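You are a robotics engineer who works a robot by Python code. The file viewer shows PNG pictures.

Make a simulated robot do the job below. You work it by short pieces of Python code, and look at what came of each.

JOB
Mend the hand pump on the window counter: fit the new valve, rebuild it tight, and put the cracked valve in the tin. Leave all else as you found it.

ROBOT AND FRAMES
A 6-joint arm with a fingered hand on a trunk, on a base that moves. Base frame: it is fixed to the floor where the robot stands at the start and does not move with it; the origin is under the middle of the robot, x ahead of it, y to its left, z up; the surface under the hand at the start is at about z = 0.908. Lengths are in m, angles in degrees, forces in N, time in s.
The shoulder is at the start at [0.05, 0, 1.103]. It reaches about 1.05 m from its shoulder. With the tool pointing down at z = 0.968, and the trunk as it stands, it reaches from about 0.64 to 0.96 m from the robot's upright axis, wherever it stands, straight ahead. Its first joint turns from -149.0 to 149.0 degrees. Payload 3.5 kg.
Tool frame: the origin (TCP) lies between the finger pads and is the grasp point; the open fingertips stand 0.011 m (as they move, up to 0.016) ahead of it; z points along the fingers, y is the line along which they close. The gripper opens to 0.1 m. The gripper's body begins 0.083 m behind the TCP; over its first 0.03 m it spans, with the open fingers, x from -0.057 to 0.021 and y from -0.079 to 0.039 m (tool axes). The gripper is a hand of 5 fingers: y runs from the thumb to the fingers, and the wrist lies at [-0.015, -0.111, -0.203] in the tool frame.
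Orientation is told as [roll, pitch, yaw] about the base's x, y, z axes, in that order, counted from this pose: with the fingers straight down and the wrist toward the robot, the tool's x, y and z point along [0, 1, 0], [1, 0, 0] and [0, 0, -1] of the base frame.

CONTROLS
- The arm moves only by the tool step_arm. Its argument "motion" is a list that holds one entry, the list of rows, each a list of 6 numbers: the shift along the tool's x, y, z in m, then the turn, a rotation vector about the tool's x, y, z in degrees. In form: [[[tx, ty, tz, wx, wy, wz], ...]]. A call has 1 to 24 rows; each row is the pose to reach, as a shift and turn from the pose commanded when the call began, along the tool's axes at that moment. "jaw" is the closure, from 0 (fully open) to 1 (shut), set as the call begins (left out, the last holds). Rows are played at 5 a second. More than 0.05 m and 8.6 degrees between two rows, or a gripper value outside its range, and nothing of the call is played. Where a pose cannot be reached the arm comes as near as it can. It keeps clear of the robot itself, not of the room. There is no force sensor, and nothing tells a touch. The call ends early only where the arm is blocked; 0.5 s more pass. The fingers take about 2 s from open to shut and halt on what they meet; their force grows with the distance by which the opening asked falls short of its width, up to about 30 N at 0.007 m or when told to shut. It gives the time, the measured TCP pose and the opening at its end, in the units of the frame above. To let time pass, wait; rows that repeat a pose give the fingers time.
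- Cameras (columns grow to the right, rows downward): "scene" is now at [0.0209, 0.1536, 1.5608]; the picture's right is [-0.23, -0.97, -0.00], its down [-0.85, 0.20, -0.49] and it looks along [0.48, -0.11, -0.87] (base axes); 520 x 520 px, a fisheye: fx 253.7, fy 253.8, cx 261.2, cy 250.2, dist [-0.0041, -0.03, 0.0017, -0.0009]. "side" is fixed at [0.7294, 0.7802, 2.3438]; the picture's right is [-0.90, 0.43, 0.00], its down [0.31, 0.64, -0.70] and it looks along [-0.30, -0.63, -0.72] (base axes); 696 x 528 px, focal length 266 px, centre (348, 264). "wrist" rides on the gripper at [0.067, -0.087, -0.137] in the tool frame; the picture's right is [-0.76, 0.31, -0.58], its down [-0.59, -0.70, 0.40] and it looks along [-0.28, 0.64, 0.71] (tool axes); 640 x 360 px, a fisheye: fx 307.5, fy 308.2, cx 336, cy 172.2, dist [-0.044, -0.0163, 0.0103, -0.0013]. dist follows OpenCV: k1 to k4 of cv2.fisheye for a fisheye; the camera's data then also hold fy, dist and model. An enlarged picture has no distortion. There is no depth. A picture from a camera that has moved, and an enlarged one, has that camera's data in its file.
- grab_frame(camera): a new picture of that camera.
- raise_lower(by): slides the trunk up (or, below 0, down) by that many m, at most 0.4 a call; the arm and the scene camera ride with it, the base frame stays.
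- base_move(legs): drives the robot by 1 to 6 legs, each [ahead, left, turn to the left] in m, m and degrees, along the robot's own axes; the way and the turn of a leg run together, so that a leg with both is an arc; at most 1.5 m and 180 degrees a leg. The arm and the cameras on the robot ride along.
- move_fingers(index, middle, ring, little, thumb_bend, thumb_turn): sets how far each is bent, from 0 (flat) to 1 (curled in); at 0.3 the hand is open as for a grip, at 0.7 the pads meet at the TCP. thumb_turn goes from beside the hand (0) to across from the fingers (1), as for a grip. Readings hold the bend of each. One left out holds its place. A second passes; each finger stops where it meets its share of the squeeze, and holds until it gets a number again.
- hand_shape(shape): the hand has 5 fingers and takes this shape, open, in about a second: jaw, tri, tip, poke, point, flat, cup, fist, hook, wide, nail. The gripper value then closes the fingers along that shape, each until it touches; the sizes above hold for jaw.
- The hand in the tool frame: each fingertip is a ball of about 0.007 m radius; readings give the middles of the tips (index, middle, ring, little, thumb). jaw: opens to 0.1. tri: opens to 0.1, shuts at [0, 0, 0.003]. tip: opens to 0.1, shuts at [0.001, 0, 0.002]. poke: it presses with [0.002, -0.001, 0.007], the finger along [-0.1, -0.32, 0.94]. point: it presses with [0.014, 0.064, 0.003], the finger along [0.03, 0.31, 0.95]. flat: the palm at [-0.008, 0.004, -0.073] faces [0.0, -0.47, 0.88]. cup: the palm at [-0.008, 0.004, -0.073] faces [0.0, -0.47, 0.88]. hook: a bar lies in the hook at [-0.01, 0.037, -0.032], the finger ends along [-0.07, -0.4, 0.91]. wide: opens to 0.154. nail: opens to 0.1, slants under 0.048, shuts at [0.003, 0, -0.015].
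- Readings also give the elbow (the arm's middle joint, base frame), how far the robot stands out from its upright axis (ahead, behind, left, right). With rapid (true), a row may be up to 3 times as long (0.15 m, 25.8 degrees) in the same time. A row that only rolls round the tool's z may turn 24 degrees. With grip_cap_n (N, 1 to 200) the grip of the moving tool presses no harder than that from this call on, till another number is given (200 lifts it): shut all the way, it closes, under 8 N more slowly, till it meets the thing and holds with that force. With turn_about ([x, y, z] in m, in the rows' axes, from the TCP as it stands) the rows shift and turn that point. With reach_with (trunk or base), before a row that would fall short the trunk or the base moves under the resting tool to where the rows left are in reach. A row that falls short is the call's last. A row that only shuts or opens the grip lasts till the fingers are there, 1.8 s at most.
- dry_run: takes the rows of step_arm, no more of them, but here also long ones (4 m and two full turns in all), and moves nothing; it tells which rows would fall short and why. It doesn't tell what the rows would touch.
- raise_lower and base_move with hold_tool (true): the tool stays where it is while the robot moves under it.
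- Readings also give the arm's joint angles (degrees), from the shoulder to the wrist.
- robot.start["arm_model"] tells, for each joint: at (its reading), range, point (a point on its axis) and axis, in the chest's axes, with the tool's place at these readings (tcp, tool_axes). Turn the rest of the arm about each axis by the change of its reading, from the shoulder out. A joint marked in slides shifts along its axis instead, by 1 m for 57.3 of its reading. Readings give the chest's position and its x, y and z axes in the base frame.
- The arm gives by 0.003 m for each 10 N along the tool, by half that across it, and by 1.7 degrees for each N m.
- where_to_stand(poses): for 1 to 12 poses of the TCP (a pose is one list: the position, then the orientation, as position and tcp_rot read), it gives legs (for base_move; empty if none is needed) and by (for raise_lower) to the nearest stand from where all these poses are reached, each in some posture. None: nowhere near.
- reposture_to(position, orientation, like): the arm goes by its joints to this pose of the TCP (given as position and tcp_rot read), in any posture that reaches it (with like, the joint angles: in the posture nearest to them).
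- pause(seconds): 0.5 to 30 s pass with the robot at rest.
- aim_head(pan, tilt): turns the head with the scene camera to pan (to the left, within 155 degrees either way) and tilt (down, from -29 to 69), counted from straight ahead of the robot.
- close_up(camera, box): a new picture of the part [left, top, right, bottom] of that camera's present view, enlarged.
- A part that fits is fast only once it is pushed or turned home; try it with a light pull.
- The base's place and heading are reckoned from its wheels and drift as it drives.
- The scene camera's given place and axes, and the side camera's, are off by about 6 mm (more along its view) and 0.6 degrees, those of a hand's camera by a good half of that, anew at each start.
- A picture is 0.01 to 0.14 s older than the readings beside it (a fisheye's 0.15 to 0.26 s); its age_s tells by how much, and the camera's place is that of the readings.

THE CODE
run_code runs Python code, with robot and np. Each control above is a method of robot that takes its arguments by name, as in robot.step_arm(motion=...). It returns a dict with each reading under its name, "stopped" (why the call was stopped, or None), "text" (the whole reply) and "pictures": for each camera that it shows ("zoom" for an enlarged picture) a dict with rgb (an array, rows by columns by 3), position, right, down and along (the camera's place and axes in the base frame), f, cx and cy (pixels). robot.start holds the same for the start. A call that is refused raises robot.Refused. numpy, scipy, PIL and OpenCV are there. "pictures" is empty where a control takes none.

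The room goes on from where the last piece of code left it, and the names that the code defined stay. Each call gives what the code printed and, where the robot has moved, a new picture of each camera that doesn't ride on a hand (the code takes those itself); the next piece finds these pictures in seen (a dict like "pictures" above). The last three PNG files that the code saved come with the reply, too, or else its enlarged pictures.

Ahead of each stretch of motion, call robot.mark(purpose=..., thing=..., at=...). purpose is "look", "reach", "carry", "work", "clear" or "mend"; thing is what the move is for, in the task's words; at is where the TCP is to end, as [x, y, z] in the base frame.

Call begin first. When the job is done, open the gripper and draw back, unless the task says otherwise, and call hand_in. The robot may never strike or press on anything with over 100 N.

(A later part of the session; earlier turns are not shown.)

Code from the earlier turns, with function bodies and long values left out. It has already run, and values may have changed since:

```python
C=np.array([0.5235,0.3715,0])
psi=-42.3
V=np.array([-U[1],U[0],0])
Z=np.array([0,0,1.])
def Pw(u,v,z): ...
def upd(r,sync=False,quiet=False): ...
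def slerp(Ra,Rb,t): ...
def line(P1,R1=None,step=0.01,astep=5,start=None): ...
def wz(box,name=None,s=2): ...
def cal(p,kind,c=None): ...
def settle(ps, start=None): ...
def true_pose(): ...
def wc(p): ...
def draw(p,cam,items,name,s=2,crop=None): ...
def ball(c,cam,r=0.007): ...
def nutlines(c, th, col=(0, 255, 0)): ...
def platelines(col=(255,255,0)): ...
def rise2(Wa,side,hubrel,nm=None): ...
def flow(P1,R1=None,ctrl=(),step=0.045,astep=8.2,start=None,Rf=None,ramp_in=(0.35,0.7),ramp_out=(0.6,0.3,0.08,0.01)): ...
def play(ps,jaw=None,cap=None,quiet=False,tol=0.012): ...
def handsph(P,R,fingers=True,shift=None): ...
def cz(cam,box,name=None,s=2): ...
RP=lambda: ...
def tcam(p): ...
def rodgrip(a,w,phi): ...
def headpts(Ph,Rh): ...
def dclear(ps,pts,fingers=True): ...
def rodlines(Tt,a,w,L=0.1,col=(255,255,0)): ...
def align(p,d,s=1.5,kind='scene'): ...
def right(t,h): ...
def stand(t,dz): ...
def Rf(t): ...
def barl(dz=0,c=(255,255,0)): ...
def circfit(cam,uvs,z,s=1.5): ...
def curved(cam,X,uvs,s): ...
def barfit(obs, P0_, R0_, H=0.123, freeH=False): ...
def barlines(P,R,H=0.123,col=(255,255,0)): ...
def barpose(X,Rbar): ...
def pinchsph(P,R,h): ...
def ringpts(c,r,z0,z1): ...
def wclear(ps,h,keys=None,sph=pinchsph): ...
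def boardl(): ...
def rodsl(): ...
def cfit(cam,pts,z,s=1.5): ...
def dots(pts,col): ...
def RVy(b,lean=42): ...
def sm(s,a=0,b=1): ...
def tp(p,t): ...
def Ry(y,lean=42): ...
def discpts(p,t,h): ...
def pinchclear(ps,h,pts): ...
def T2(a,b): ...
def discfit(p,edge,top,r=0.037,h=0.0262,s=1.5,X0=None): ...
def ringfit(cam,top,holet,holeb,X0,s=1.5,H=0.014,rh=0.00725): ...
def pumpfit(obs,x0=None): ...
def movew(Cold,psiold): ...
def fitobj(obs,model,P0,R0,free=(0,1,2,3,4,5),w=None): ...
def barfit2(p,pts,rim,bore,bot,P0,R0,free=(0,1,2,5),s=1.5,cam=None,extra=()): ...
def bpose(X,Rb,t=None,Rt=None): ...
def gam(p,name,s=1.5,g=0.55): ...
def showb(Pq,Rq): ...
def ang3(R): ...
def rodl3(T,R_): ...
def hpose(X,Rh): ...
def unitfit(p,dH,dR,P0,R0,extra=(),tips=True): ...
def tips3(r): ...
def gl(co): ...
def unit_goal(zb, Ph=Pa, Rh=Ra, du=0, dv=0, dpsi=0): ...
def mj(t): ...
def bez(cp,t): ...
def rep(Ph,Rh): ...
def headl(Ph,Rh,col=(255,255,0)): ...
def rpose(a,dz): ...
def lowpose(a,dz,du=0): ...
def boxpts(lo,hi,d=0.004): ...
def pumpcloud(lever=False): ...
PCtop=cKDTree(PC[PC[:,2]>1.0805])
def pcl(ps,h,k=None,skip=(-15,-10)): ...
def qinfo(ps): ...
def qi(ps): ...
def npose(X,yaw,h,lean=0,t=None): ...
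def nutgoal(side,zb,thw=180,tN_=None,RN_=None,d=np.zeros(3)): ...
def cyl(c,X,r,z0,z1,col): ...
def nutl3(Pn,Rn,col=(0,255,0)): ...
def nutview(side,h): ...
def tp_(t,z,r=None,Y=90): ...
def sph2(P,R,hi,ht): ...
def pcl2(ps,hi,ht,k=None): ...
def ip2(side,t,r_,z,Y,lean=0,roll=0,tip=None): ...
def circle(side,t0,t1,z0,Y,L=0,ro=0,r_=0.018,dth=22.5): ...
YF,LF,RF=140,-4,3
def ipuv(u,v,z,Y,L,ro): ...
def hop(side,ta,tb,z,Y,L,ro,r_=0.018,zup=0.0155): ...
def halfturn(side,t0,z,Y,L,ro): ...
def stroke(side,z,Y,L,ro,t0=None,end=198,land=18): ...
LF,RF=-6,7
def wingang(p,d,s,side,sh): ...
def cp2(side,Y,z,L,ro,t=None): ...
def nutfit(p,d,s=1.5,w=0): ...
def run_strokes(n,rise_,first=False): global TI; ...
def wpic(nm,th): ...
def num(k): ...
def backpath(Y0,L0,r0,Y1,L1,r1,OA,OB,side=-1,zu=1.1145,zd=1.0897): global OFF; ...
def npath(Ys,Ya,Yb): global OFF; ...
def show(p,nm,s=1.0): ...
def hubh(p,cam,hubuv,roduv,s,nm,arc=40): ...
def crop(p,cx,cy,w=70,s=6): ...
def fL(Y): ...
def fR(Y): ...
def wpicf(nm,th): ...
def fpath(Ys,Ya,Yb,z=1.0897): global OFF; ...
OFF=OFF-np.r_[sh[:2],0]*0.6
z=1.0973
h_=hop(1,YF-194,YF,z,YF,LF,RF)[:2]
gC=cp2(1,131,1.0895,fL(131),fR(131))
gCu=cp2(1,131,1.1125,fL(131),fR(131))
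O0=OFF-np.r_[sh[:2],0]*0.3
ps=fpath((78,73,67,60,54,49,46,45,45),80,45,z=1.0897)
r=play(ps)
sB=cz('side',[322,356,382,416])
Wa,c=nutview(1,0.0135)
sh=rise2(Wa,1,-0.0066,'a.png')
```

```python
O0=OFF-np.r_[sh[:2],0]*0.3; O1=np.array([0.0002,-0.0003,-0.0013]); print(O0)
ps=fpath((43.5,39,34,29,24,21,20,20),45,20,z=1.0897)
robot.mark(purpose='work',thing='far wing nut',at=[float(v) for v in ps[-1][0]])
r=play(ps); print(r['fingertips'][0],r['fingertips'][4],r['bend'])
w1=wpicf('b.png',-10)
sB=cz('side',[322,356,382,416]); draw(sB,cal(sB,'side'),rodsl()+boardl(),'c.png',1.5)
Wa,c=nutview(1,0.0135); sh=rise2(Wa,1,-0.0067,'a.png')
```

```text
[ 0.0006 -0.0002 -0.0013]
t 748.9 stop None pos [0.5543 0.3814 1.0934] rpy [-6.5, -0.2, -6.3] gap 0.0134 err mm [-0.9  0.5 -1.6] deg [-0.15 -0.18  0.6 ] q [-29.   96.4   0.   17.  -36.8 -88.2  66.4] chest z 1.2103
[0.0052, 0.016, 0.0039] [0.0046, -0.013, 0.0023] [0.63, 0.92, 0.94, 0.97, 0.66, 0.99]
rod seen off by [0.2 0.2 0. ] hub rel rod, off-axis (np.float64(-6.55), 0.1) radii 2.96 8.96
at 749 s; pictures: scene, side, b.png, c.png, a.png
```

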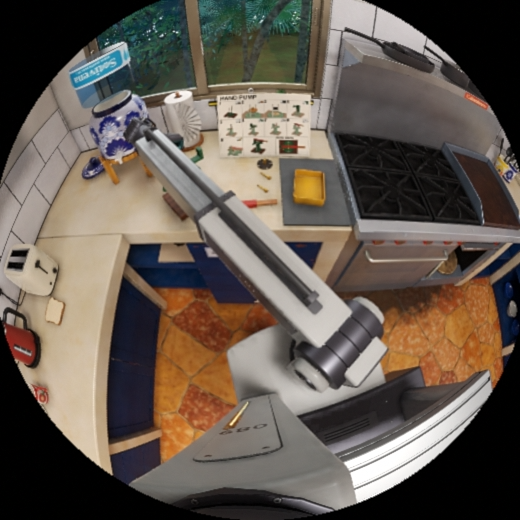

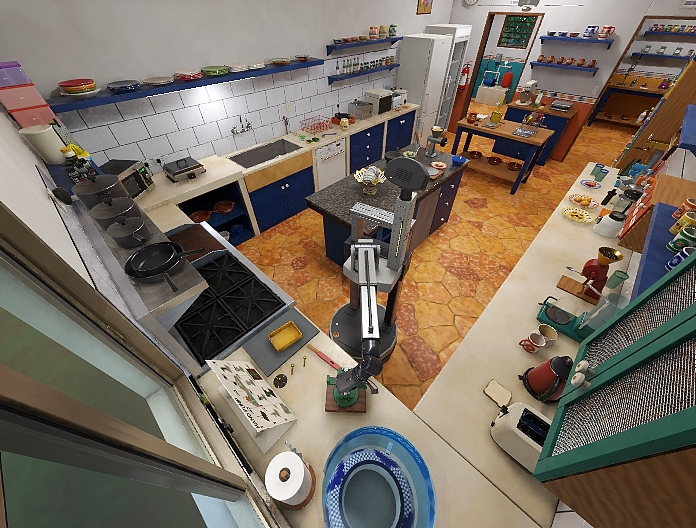

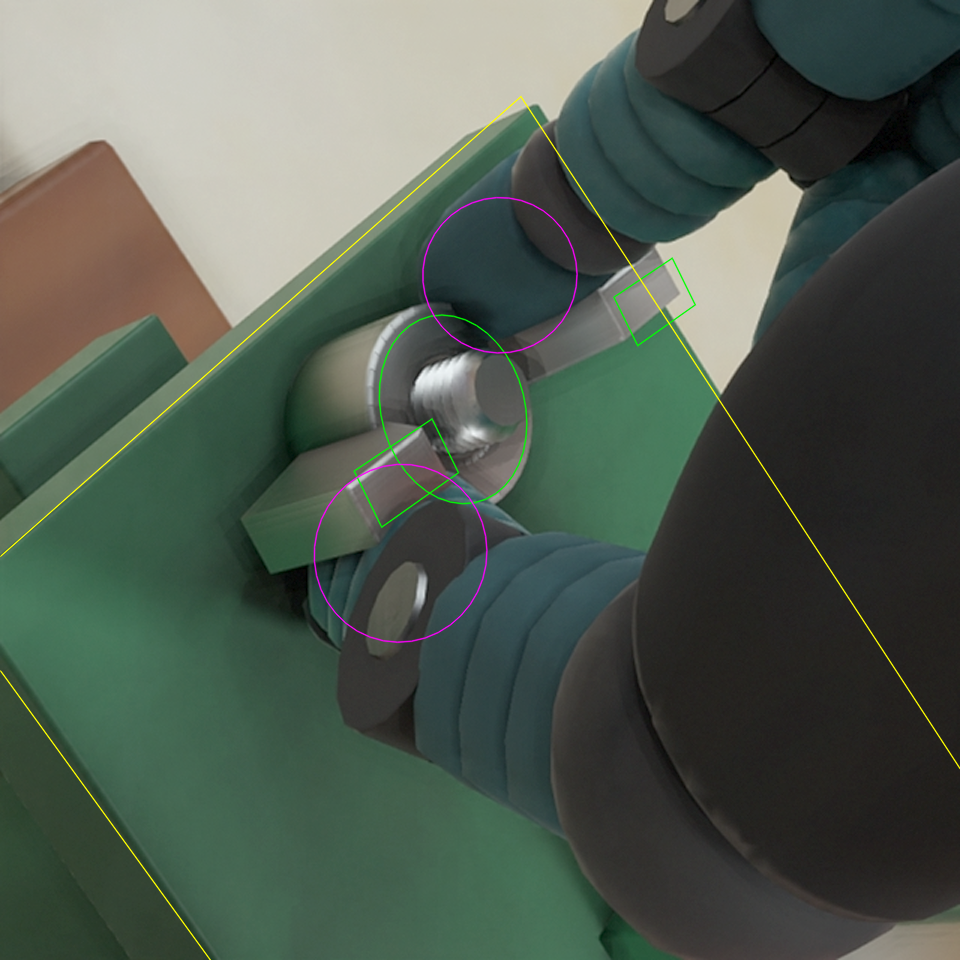

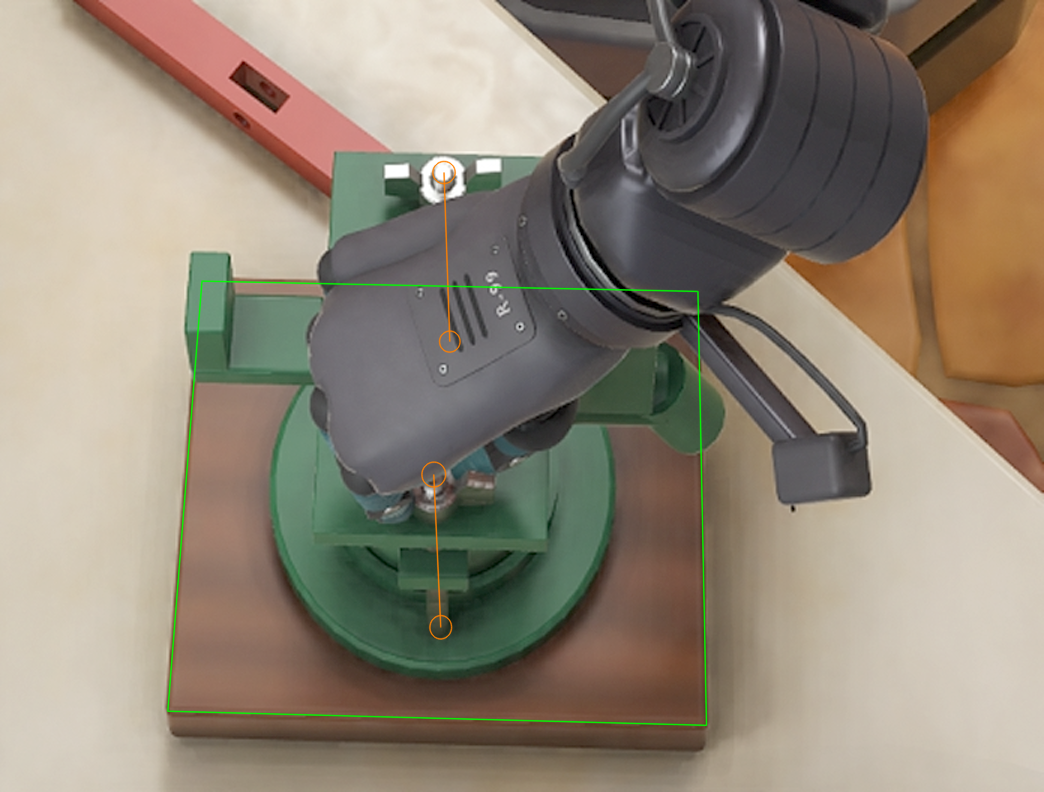

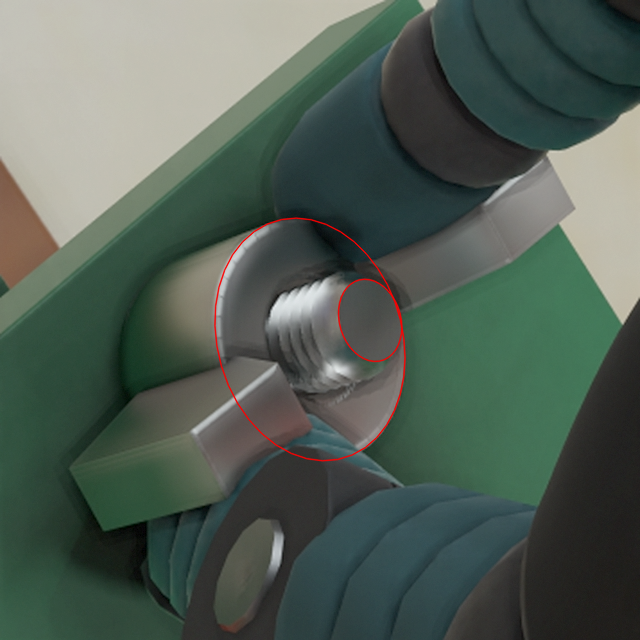

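```python
wingang(w1,{'aol':(656,247),'aor':(681,294),'air':(623,338),'ail':(599,291),'bor':(348,487),'bir':(425,426),'bol':(378,541),'blr':(241,518),'bll':(270,574)},1.5,1,np.zeros(3))
O0=OFF.copy(); O1=O0.copy()
ps=fpath((18.5,15.5,12.5,10,9,9,9),20,9,z=1.0899)
robot.mark(purpose='work',thing='far wing nut',at=[float(v) for v in ps[-1][0]])
r=play(ps); print(r['fingertips'][0],r['fingertips'][4],r['bend'])
w1=wpicf('b.png',-16)
sB=cz('side',[322,356,382,416]); draw(sB,cal(sB,'side'),rodsl()+boardl(),'c.png',1.5)
Wa,c=nutview(1,0.0135); sh=rise2(Wa,1,-0.0067,'a.png')
```

```text
wing 173.3 shift [-0.9  0.5] rms 1.7
t 750.5 stop None pos [0.5531 0.3822 1.0951] rpy [-6.0, 0.2, -17.1] gap 0.0145 err mm [-1.   1.1 -0. ] deg [0.09 0.18 0.8 ] q [-29.3  96.4   0.   18.1 -37.3 -94.5  75.4] chest z 1.2099
[0.0074, 0.0159, 0.0046] [0.002, -0.0128, 0.0053] [0.61, 0.91, 0.94, 0.97, 0.69, 1.0]
rod seen off by [0.4 0.4 0. ] hub rel rod, off-axis (np.float64(-6.08), 0.15) radii 2.95 8.69
at 750 s; pictures: scene, side, b.png, c.png, a.png
```

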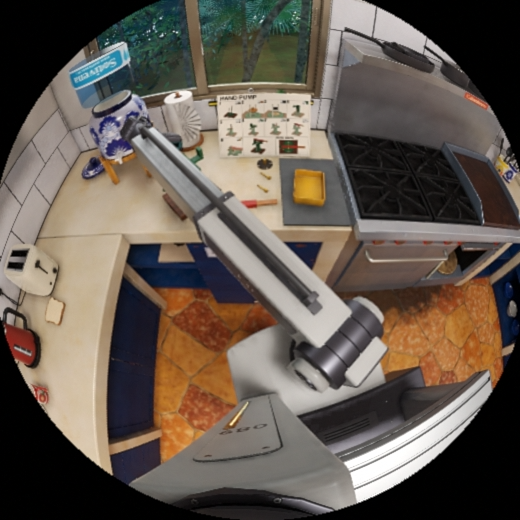

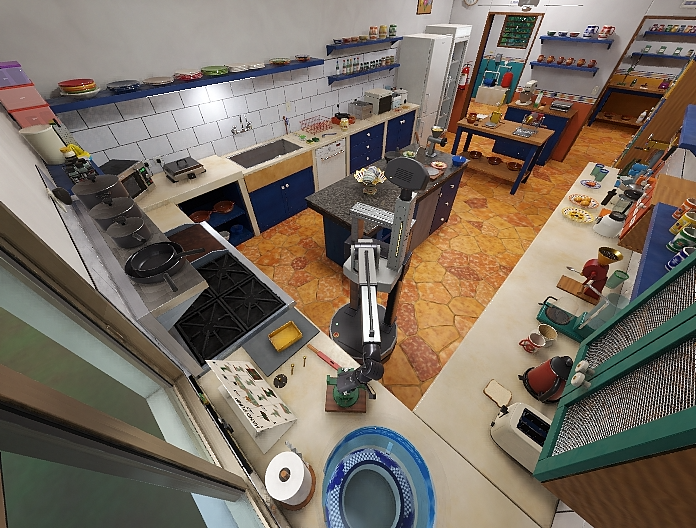

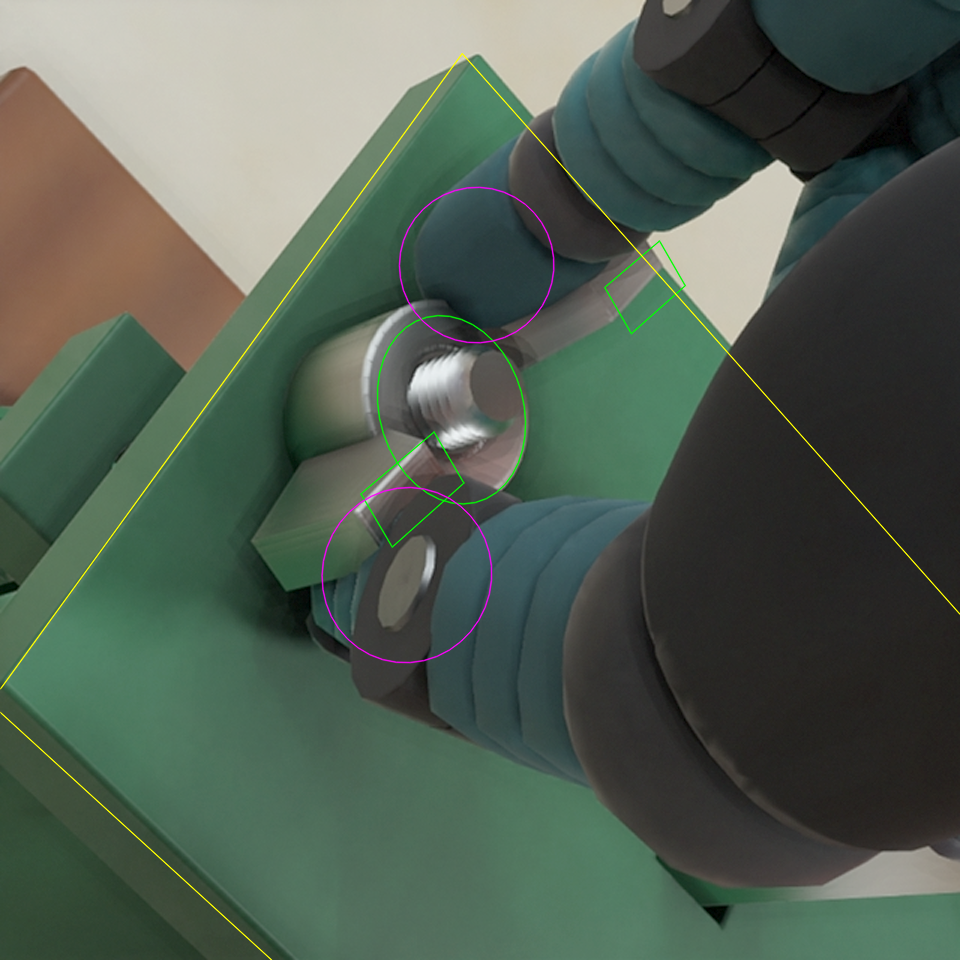

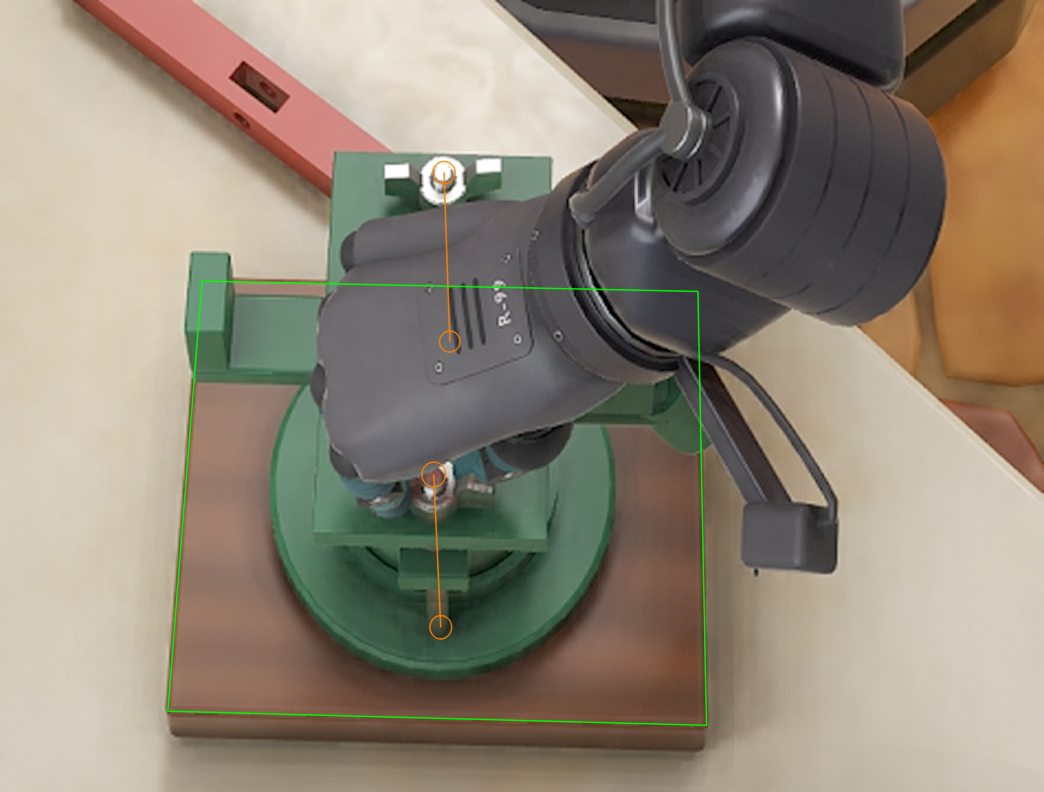

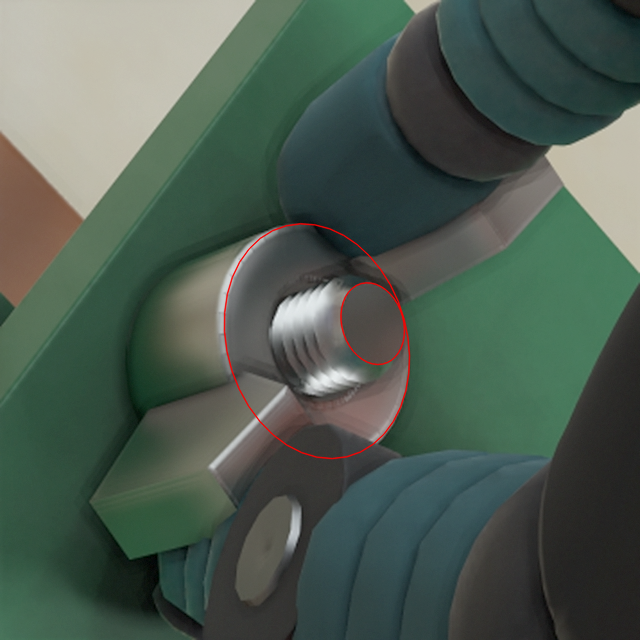

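```python
wingang(w1,{'aor':(664,272),'air':(610,322),'bor':(356,512),'bir':(424,441),'bol':(380,548),'blr':(252,541),'bll':(286,591)},1.5,1,np.zeros(3))
print('C',C,'psi',psi, 'orig',globals().get('C0'),globals().get('psi0'))
def sph3(P,R,hi,hm,hr,ht):
    X,r=handsph(P,R,False); S=[]
    for x,h,dz in ((0.006,hi,0.003),(-0.011,hm,0.004),(-0.027,hr,0.0)):
        S+=[([x,h,dz],0.007),([x,h+0.004,dz-0.017],0.008),([x,0.012+h*0.92,dz-0.039],0.011),([x,0.02+h*0.46,-0.055],0.011),([x,0.028,-0.075],0.012)]
    S+=[([0.0055,-ht,0.003],0.0078),([0.005,-(0.012+0.92*ht),-0.02],0.011),([0.003,-(0.025+0.55*ht),-0.05],0.013),([-0.03,-0.02,-0.048],0.007),([-0.042,0.012,-0.05],0.011),([-0.045,0.02,-0.08],0.013),([-0.037,-0.003,-0.037],0.009)]
    return np.r_[X,[P+R@np.array(s[0]) for s in S]],np.r_[r,[s[1] for s in S]]
def pcl3(ps,*h,k=None):
    k=k or PCtop; best=(1,0,0)
    for j,(P,R) in enumerate(ps):
        X,r_=sph3(P+OFF,R,*h); d=k.query(X)[0]-r_
        if d.min()<best[0]: best=(d.min(),j,int(d.argmin())-len(X)+22)
    return round(best[0]*1000),best[1],best[2]
TW=np.array([-0.0108,0,0.0016])
for side,Ys in ((1,(90,79,60,45,30)),(-1,(100,90,70,55,40))):
    for Y in Ys: print(side,Y,[(L,ro,pcl3([cp2(side,Y,1.094,L,ro,t=TW)],0.024,0.024,0.012,0.012)) for L,ro in ((2,0),(2,6),(2,-6))],qi([cp2(side,Y,1.094,2,0,t=TW)]))
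```

```text
wing 167.89999999999998 shift [-0.7  1.1] rms 5.4
C [0.5327 0.3401 0.    ] psi -26.9 orig [0.5296 0.3378 0.    ] -28.5495866456938
1 90 [(2, 0, (7, 0, 17)), (2, 6, (13, 0, 17)), (2, -6, (1, 0, 17))] ok q4 13 j6 -60 j7 -9..-9
1 79 [(2, 0, (11, 0, 17)), (2, 6, (14, 0, 17)), (2, -6, (6, 0, 17))] ok q4 13 j6 -60 j7 4..4
1 60 [(2, 0, (6, 0, 17)), (2, 6, (12, 0, 17)), (2, -6, (0, 0, 17))] ok q4 13 j6 -63 j7 29..29
1 45 [(2, 0, (9, 0, 17)), (2, 6, (15, 0, 17)), (2, -6, (3, 0, 17))] ok q4 14 j6 -69 j7 46..46
1 30 [(2, 0, (14, 0, 21)), (2, 6, (16, 0, 21)), (2, -6, (9, 0, -8))] ok q4 15 j6 -76 j7 62..62
-1 100 [(2, 0, (3, 0, 7)), (2, 6, (0, 0, 7)), (2, -6, (7, 0, 7))] ok q4 8 j6 -64 j7 -23..-23
-1 90 [(2, 0, (3, 0, 7)), (2, 6, (-1, 0, 7)), (2, -6, (7, 0, 7))] ok q4 8 j6 -62 j7 -11..-11
-1 70 [(2, 0, (0, 0, 2)), (2, 6, (-4, 0, 2)), (2, -6, (4, 0, 2))] ok q4 7 j6 -62 j7 15..15
-1 55 [(2, 0, (0, 0, 2)), (2, 6, (-3, 0, 2)), (2, -6, (4, 0, 2))] ok q4 8 j6 -65 j7 34..34
-1 40 [(2, 0, (5, 0, 2)), (2, 6, (5, 0, 2)), (2, -6, (7, 0, 2))] ok q4 9 j6 -72 j7 51..51
at 750 s; pictures: none, as the robot has not moved
```

```python
THF=-11.0; YT=THF+90
OA=OFF.copy(); up=[cp2(1,9,z,fL(9),0) for z in (1.094,1.102,1.112,1.118,1.119)]
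OFF=np.array([0.0011,0.0012,-0.0012])
gU=cp2(1,YT,1.116,2,5,t=TW)
robot.mark(purpose='work',thing='far wing nut',at=[float(v) for v in gU[0]])
sw=flow(gU[0],gU[1],ctrl=[(up[-1][0]+gU[0])/2+Z*0.008+V*0.004],start=up[-1])
print(len(sw),qi(sw),pcl3(sw,0.028,0.028,0.026,0.022))
r=upd(robot.move_fingers(index=0.585,thumb_bend=0.605,thumb_turn=0.955),quiet=True); print(r['fingertips'][0],r['fingertips'][4],r['bend'])
r=play(up,quiet=True)
r=upd(robot.move_fingers(middle=0.585,ring=0.60),quiet=True); print(r['fingertips'],r['bend'])
r=play(sw); print(r['fingertips'],r['bend'])
Wa,c=nutview(1,0.013); sh=rise2(Wa,1,-0.0066,'a.png')
wW=wz([240,140,410,310]); wW['T']=true_pose(); P,R=true_pose(); c=wc(wW)
draw(wW,c,nutlines(Pw(0,0.0516,1.0786)+sh,psi+THF)+platelines()+[(ball(P+R@t,c),(255,0,255)) for t in wW['tips'][[0,1,2,4]]],'b.png',1.5)
```

```text
13 ok q4 18 j6 -95 j7 4..72 (7, 7, 16)
[0.0067, 0.0222, 0.0054] [0.0058, -0.0245, 0.0039] [0.55, 0.92, 0.94, 0.97, 0.59, 0.97]
[[0.0066, 0.0266, 0.0051], [-0.0107, 0.009, -0.004], [-0.0272, 0.0002, -0.0131], [-0.0313, -0.0182, -0.048], [0.0062, -0.0222, 0.0031]] [0.52, 0.72, 0.77, 0.96, 0.6, 0.98]
t 757.0 stop None pos [0.5463 0.391  1.1192] rpy [1.8, 5.1, 52.4] gap 0.0343 err mm [-0.2 -0.6  0.1] deg [-0.21 -0.1   0.14] q [-21.1  99.5   0.   14.3  -0.3 -67.6   4.1] chest z 1.2099
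[[0.0066, 0.0266, 0.0051], [-0.0113, 0.0223, 0.0037], [-0.0279, 0.0202, 0.0009], [-0.0313, -0.0182, -0.048], [0.0062, -0.0222, 0.0031]] [0.52, 0.58, 0.6, 0.96, 0.59, 0.98]
rod seen off by [-0.6  0.2  0. ] hub rel rod, off-axis (np.float64(-6.53), 0.37) radii 2.95 8.93
at 757 s; pictures: scene, side, a.png, b.png
```

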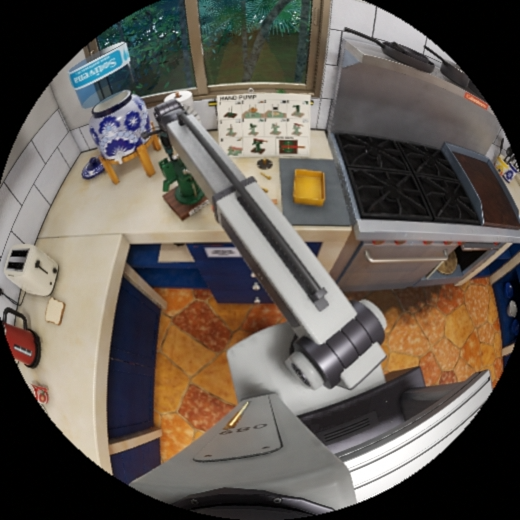

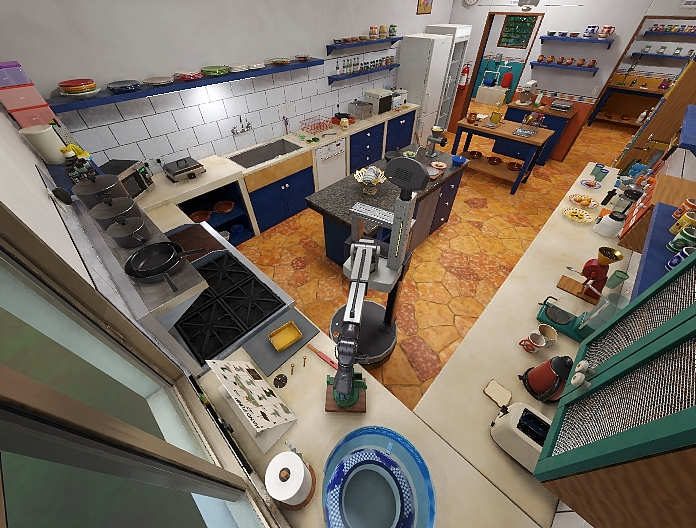

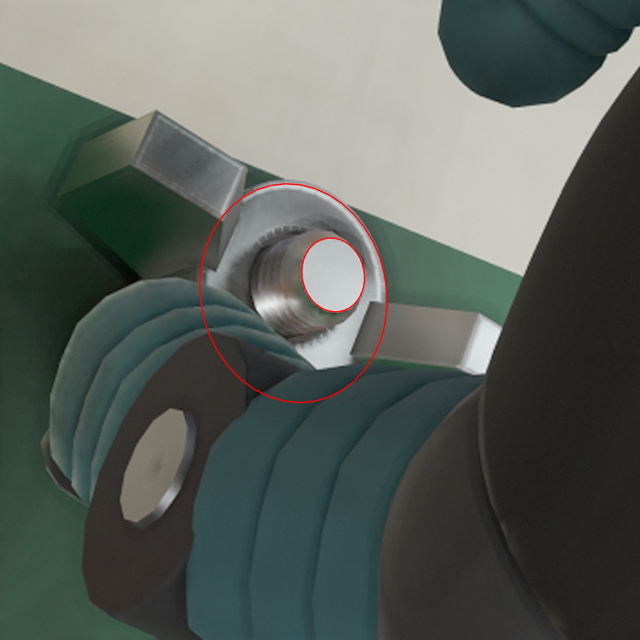

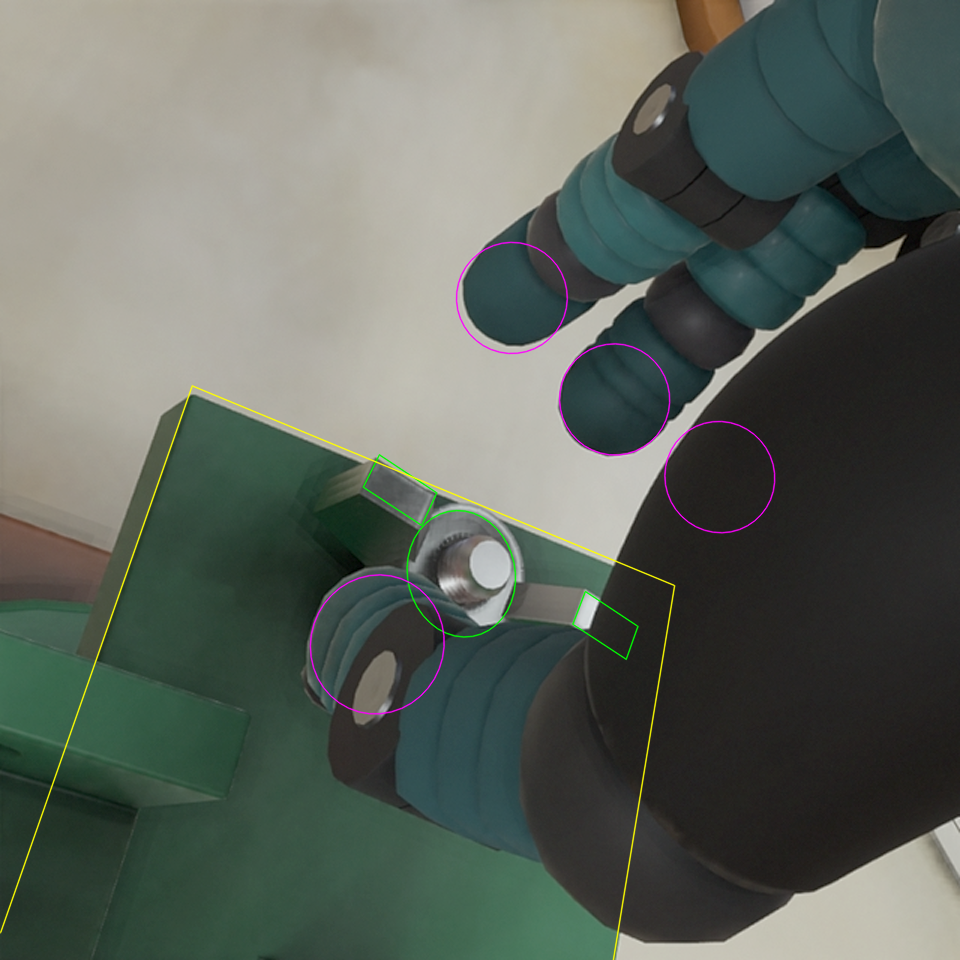

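```python
OFF=OFF-np.r_[sh[:2],0]*0.7
g=cp2(1,YT,1.0945,2,5,t=TW)
ps=settle(line(*g,step=0.008))
robot.mark(purpose='work',thing='far wing nut',at=[float(v) for v in g[0]])
r=play(ps,quiet=True)
r=upd(robot.move_fingers(ring=0.71,thumb_bend=0.715,thumb_turn=0.955)); print(r['fingertips'],r['bend'])
def wpt(nm,th,side):
    w=wz([270,160,410,300]); w['T']=true_pose(); P,R=true_pose(); c=wc(w)
    draw(w,c,nutlines(Pw(0,side*0.0516,1.0786),psi+th)+platelines()+[(ball(P+R@t,c),(255,0,255)) for t in w['tips'][[0,1,2,4]]],nm,1.5); return w
w0=wpt('b.png',THF,1)
sB=cz('side',[322,356,382,416]); draw(sB,cal(sB,'side'),rodsl()+boardl(),'c.png',1.5)
```

```text
t 759.8 stop None pos [0.5465 0.3939 1.0964] rpy [1.8, 5.1, 52.6] gap 0.0205 err mm [ 0.3  2.  -1.2] deg [-0.21 -0.1   0.34] q [-21.2  97.8   0.   14.2  -0.2 -65.8   3.9] chest z 1.2096
[[0.0066, 0.0266, 0.0051], [-0.0113, 0.0223, 0.0037], [-0.0257, 0.0069, 0.0006], [-0.0313, -0.0182, -0.048], [0.0061, -0.0079, 0.0029]] [0.52, 0.58, 0.7, 0.96, 0.69, 0.99]
at 760 s; pictures: scene, side, b.png, c.png
```

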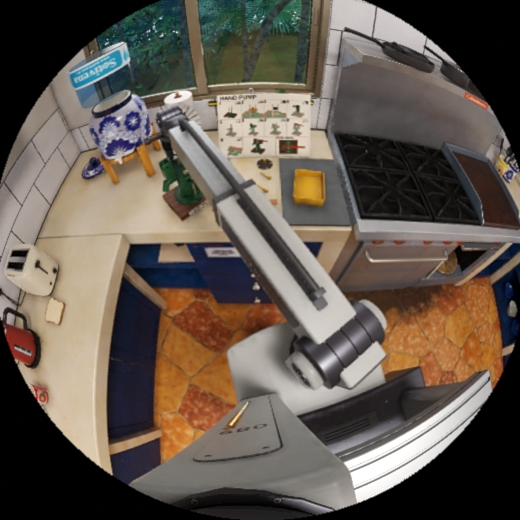

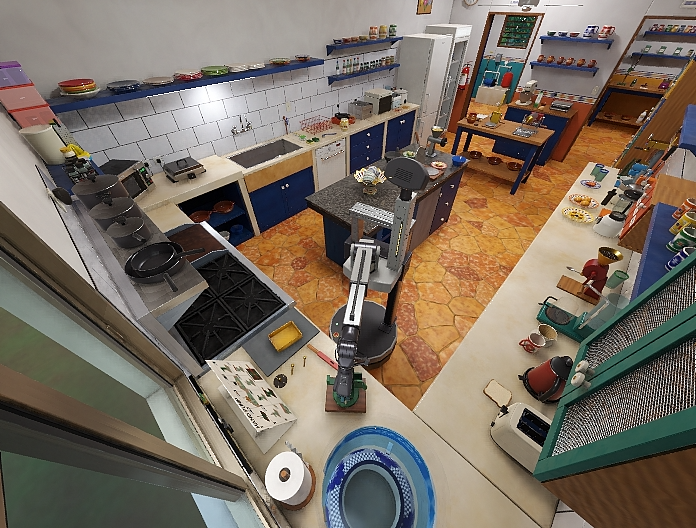

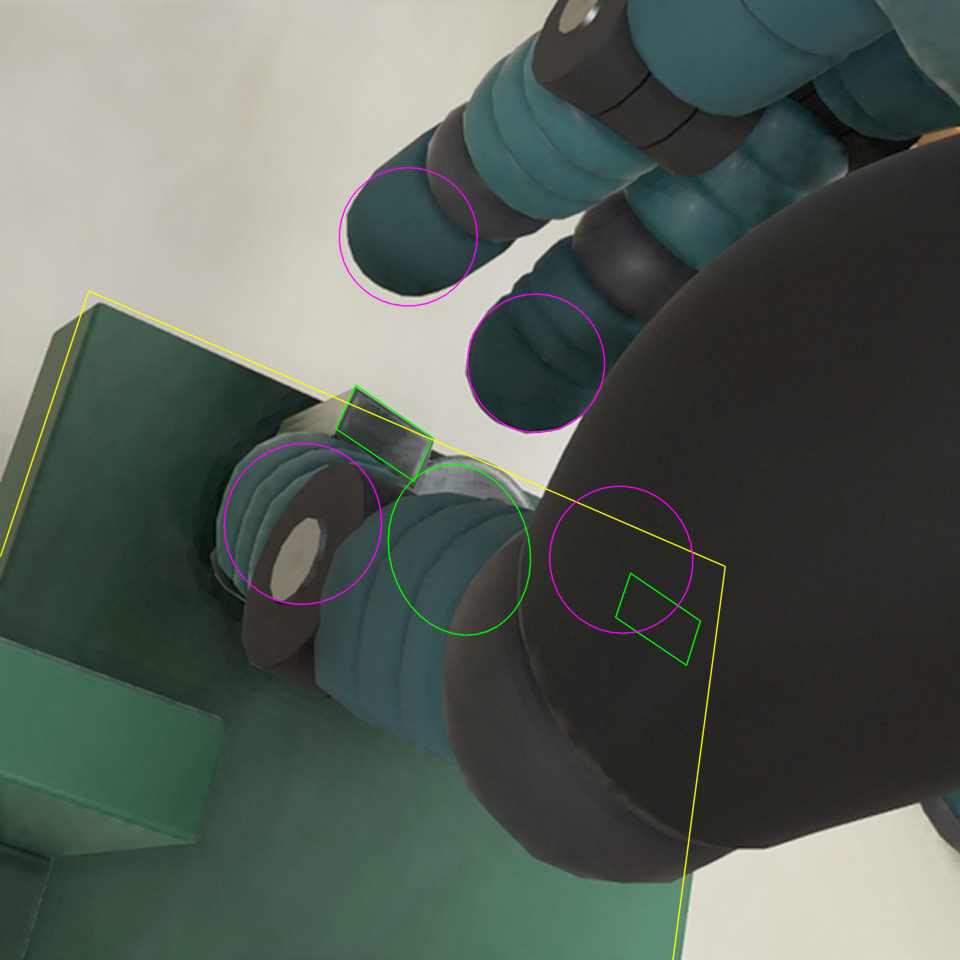

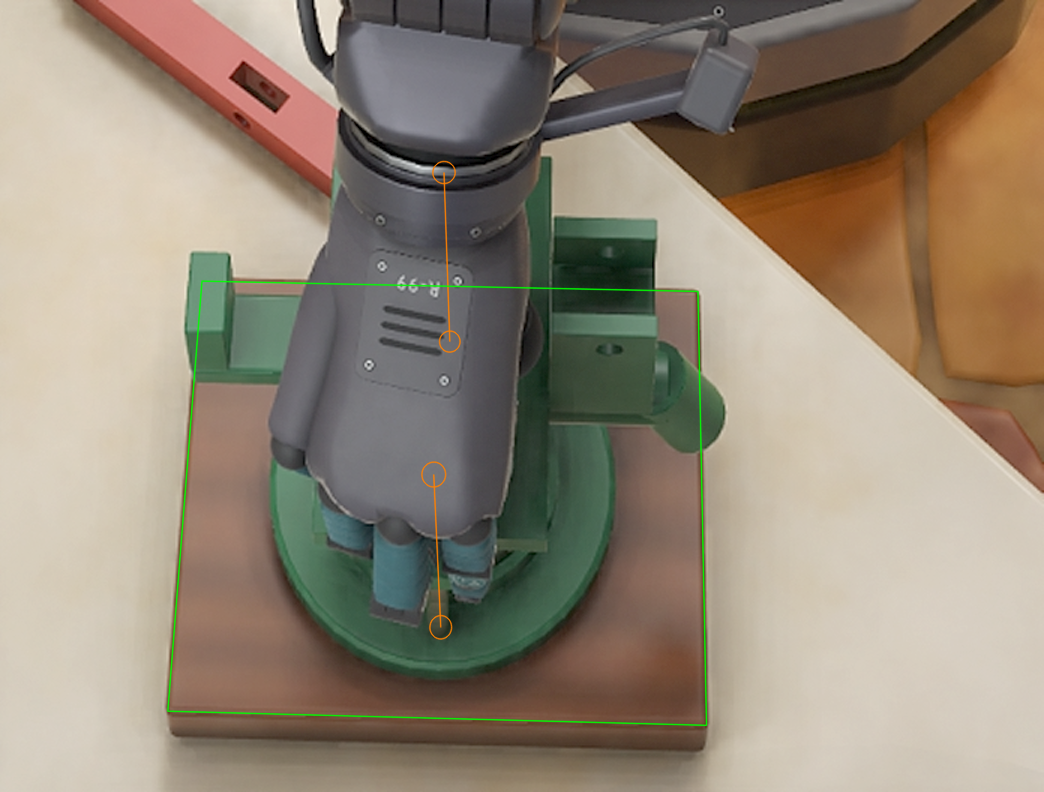

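```python
ps=[cp2(1,YT-d,1.0945,2,5,t=TW) for d in (1.5,5,9,13,17,19.5,20,20)]
robot.mark(purpose='work',thing='far wing nut',at=[float(v) for v in ps[-1][0]])
r=play(ps); print(r['fingertips'],r['bend'])
w1=wpt('b.png',THF-20,1)
sB=cz('side',[322,356,382,416]); draw(sB,cal(sB,'side'),rodsl()+boardl(),'c.png',1.5)
```

```text
t 761.7 stop None pos [0.5473 0.3966 1.0981] rpy [2.2, 5.0, 33.3] gap 0.024 err mm [-1.7  2.2  0.5] deg [0.16 0.11 1.01] q [-23.6  97.9   0.   14.4 -12.1 -68.1  27.3] chest z 1.2101
[[0.0066, 0.0266, 0.0051], [-0.0113, 0.0223, 0.0037], [-0.028, 0.0139, 0.0023], [-0.0313, -0.0182, -0.048], [0.0033, -0.012, 0.005]] [0.52, 0.58, 0.64, 0.96, 0.71, 1.0]
at 762 s; pictures: scene, side, b.png, c.png
```

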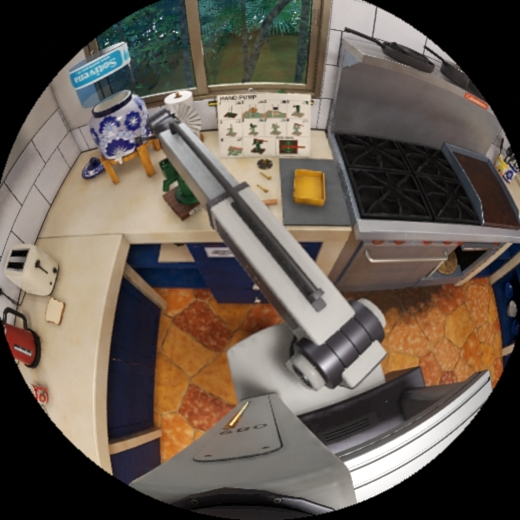

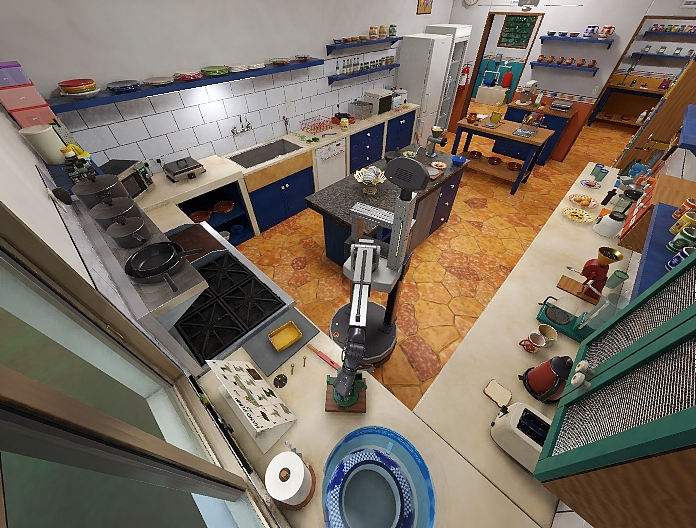

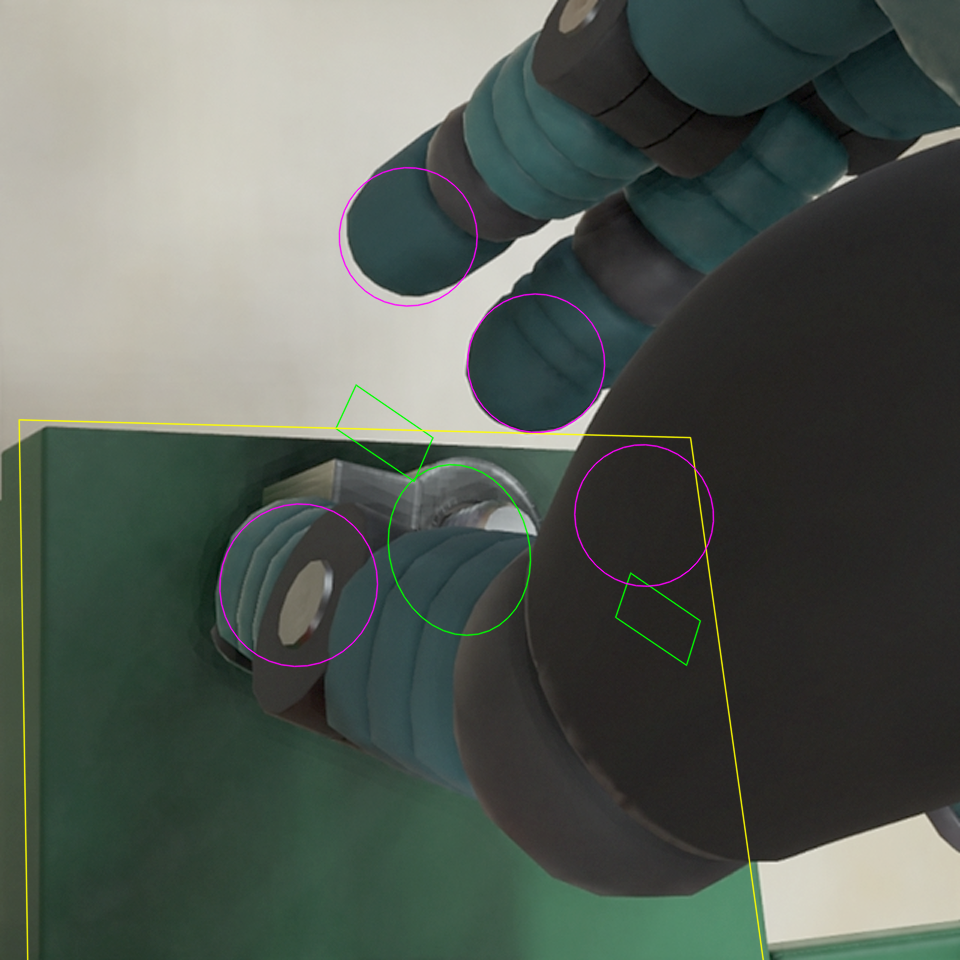

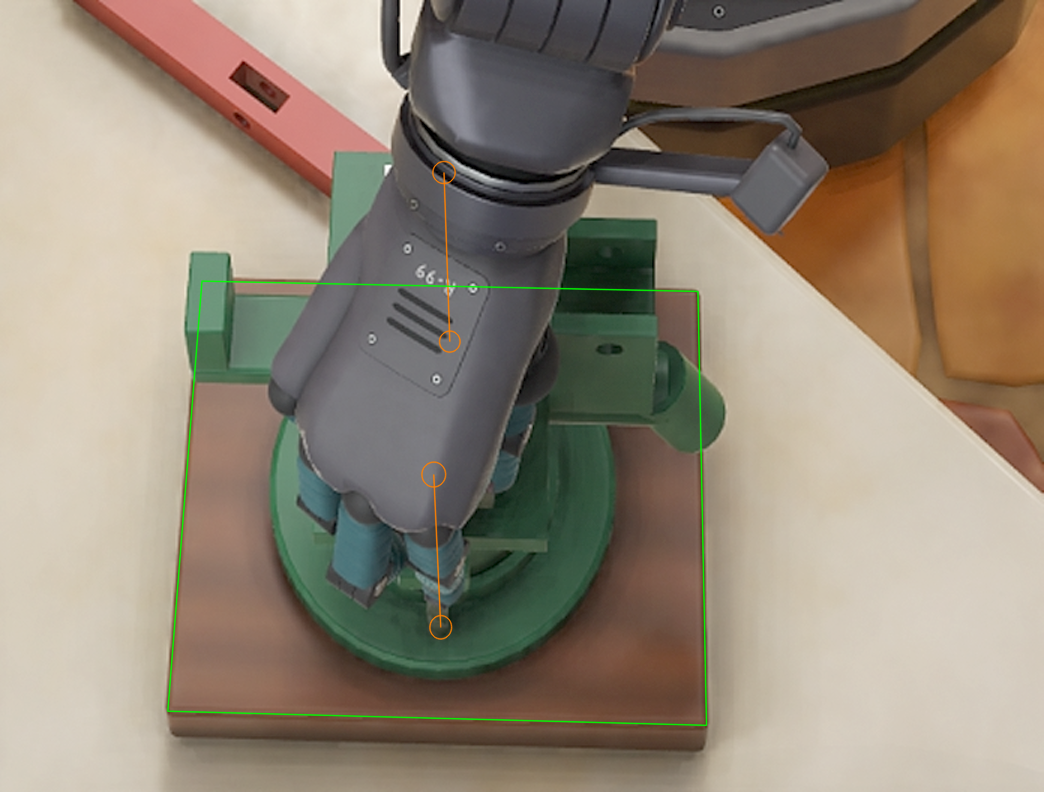

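```python
wingang(w1,{'aor':(335,461),'air':(414,482),'aol':(334,503),'ail':(414,531)},1.5,1,np.zeros(3))
OA=OFF.copy()
back=[cp2(1,YT-d,z,2,5,t=TW) for d,z in ((18,1.097),(16,1.104),(14,1.114),(12,1.124))]
print(pcl3(back,0.027,0.023,0.023,0.023))
OFF=np.array([0.0008,0.0028,-0.0010]); THN=0.0; YTn=THN+90
for ro in (-6,-10,-14):
    print(ro,[pcl3([cp2(-1,Y,z,2,ro,t=TW)],0.022,0.022,0.021,0.022) for Y,z in ((90,1.116),(90,1.0945),(80,1.0945),(70,1.0945),(60,1.0945))],qi([cp2(-1,90,1.0945,2,ro,t=TW)]))
gU=cp2(-1,YTn,1.117,2,-10,t=TW)
A=back[-1][0]
ps=back+flow(gU[0],gU[1],ctrl=[A+Z*0.055,gU[0]+Z*0.07-V*0.012],start=back[-1],ramp_in=(0.7,))
print(len(ps),qi(ps),[pcl3([p_],0.027,0.023,0.023,0.023)[0] for p_ in ps])
```

```text
wing 166.9 shift [-0.3 -0.9] rms 4.4
(6, 2, 16)
-6 [(16, 0, 6), (9, 0, 7), (7, 0, 2), (5, 0, 2), (5, 0, 2)] ok q4 6 j6 -55 j7 -12..-12
-10 [(17, 0, 6), (12, 0, 7), (10, 0, 2), (8, 0, 2), (8, 0, 2)] ok q4 5 j6 -51 j7 -13..-13
-14 [(18, 0, 1), (15, 0, 7), (13, 0, 2), (11, 0, 2), (11, 0, 2)] ok q4 4 j6 -46 j7 -15..-15
11 ok q4 14 j6 -69 j7 -13..26 [6, 6, 6, 9, 14, 26, 18, 15, 15, 14, 14]
at 762 s; pictures: none, as the robot has not moved
```

```python
robot.mark(purpose='reach',thing='near wing nut',at=[float(v) for v in gU[0]])
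r=upd(robot.move_fingers(index=0.60,middle=0.595,ring=0.60,thumb_bend=0.61,thumb_turn=0.955),quiet=True); print(r['fingertips'],r['bend'])
r=play(ps); print(r['fingertips'],r['bend'])
Wa,c=nutview(-1,0.013); sh=rise2(Wa,-1,-0.0067,'a.png')
wW=wz([240,140,410,310]); wW['T']=true_pose(); P,R=true_pose(); c=wc(wW)
draw(wW,c,nutlines(Pw(0,-0.0516,1.0786)+sh,psi+THN)+platelines()+[(ball(P+R@t,c),(255,0,255)) for t in wW['tips'][[0,1,2,4]]],'b.png',1.5)
sB=cz('side',[322,356,382,416]); draw(sB,cal(sB,'side'),rodsl()+boardl(),'c.png',1.5)
```

```text
[[0.0063, 0.0232, 0.0038], [-0.0119, 0.0215, 0.0034], [-0.0273, 0.0196, 0.0015], [-0.0313, -0.0182, -0.048], [0.0042, -0.0192, 0.0032]] [0.55, 0.59, 0.59, 0.96, 0.62, 0.99]
t 765.2 stop None pos [0.4988 0.2959 1.1214] rpy [2.2, -10.0, 62.9] gap 0.0283 err mm [-0.   0.   1.5] deg [0.08 0.15 0.18] q [-17.2  99.    0.    5.5  12.1 -53.5 -13.5] chest z 1.2082
[[0.0063, 0.0232, 0.0038], [-0.0119, 0.0215, 0.0034], [-0.0273, 0.0196, 0.0015], [-0.0313, -0.0182, -0.048], [0.0063, -0.0203, 0.0036]] [0.55, 0.59, 0.6, 0.96, 0.62, 0.98]
rod seen off by [-1.   0.4  0. ] hub rel rod, off-axis (np.float64(-6.98), 0.51) radii 2.91 9.35
at 765 s; pictures: scene, side, a.png, b.png, c.png
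```

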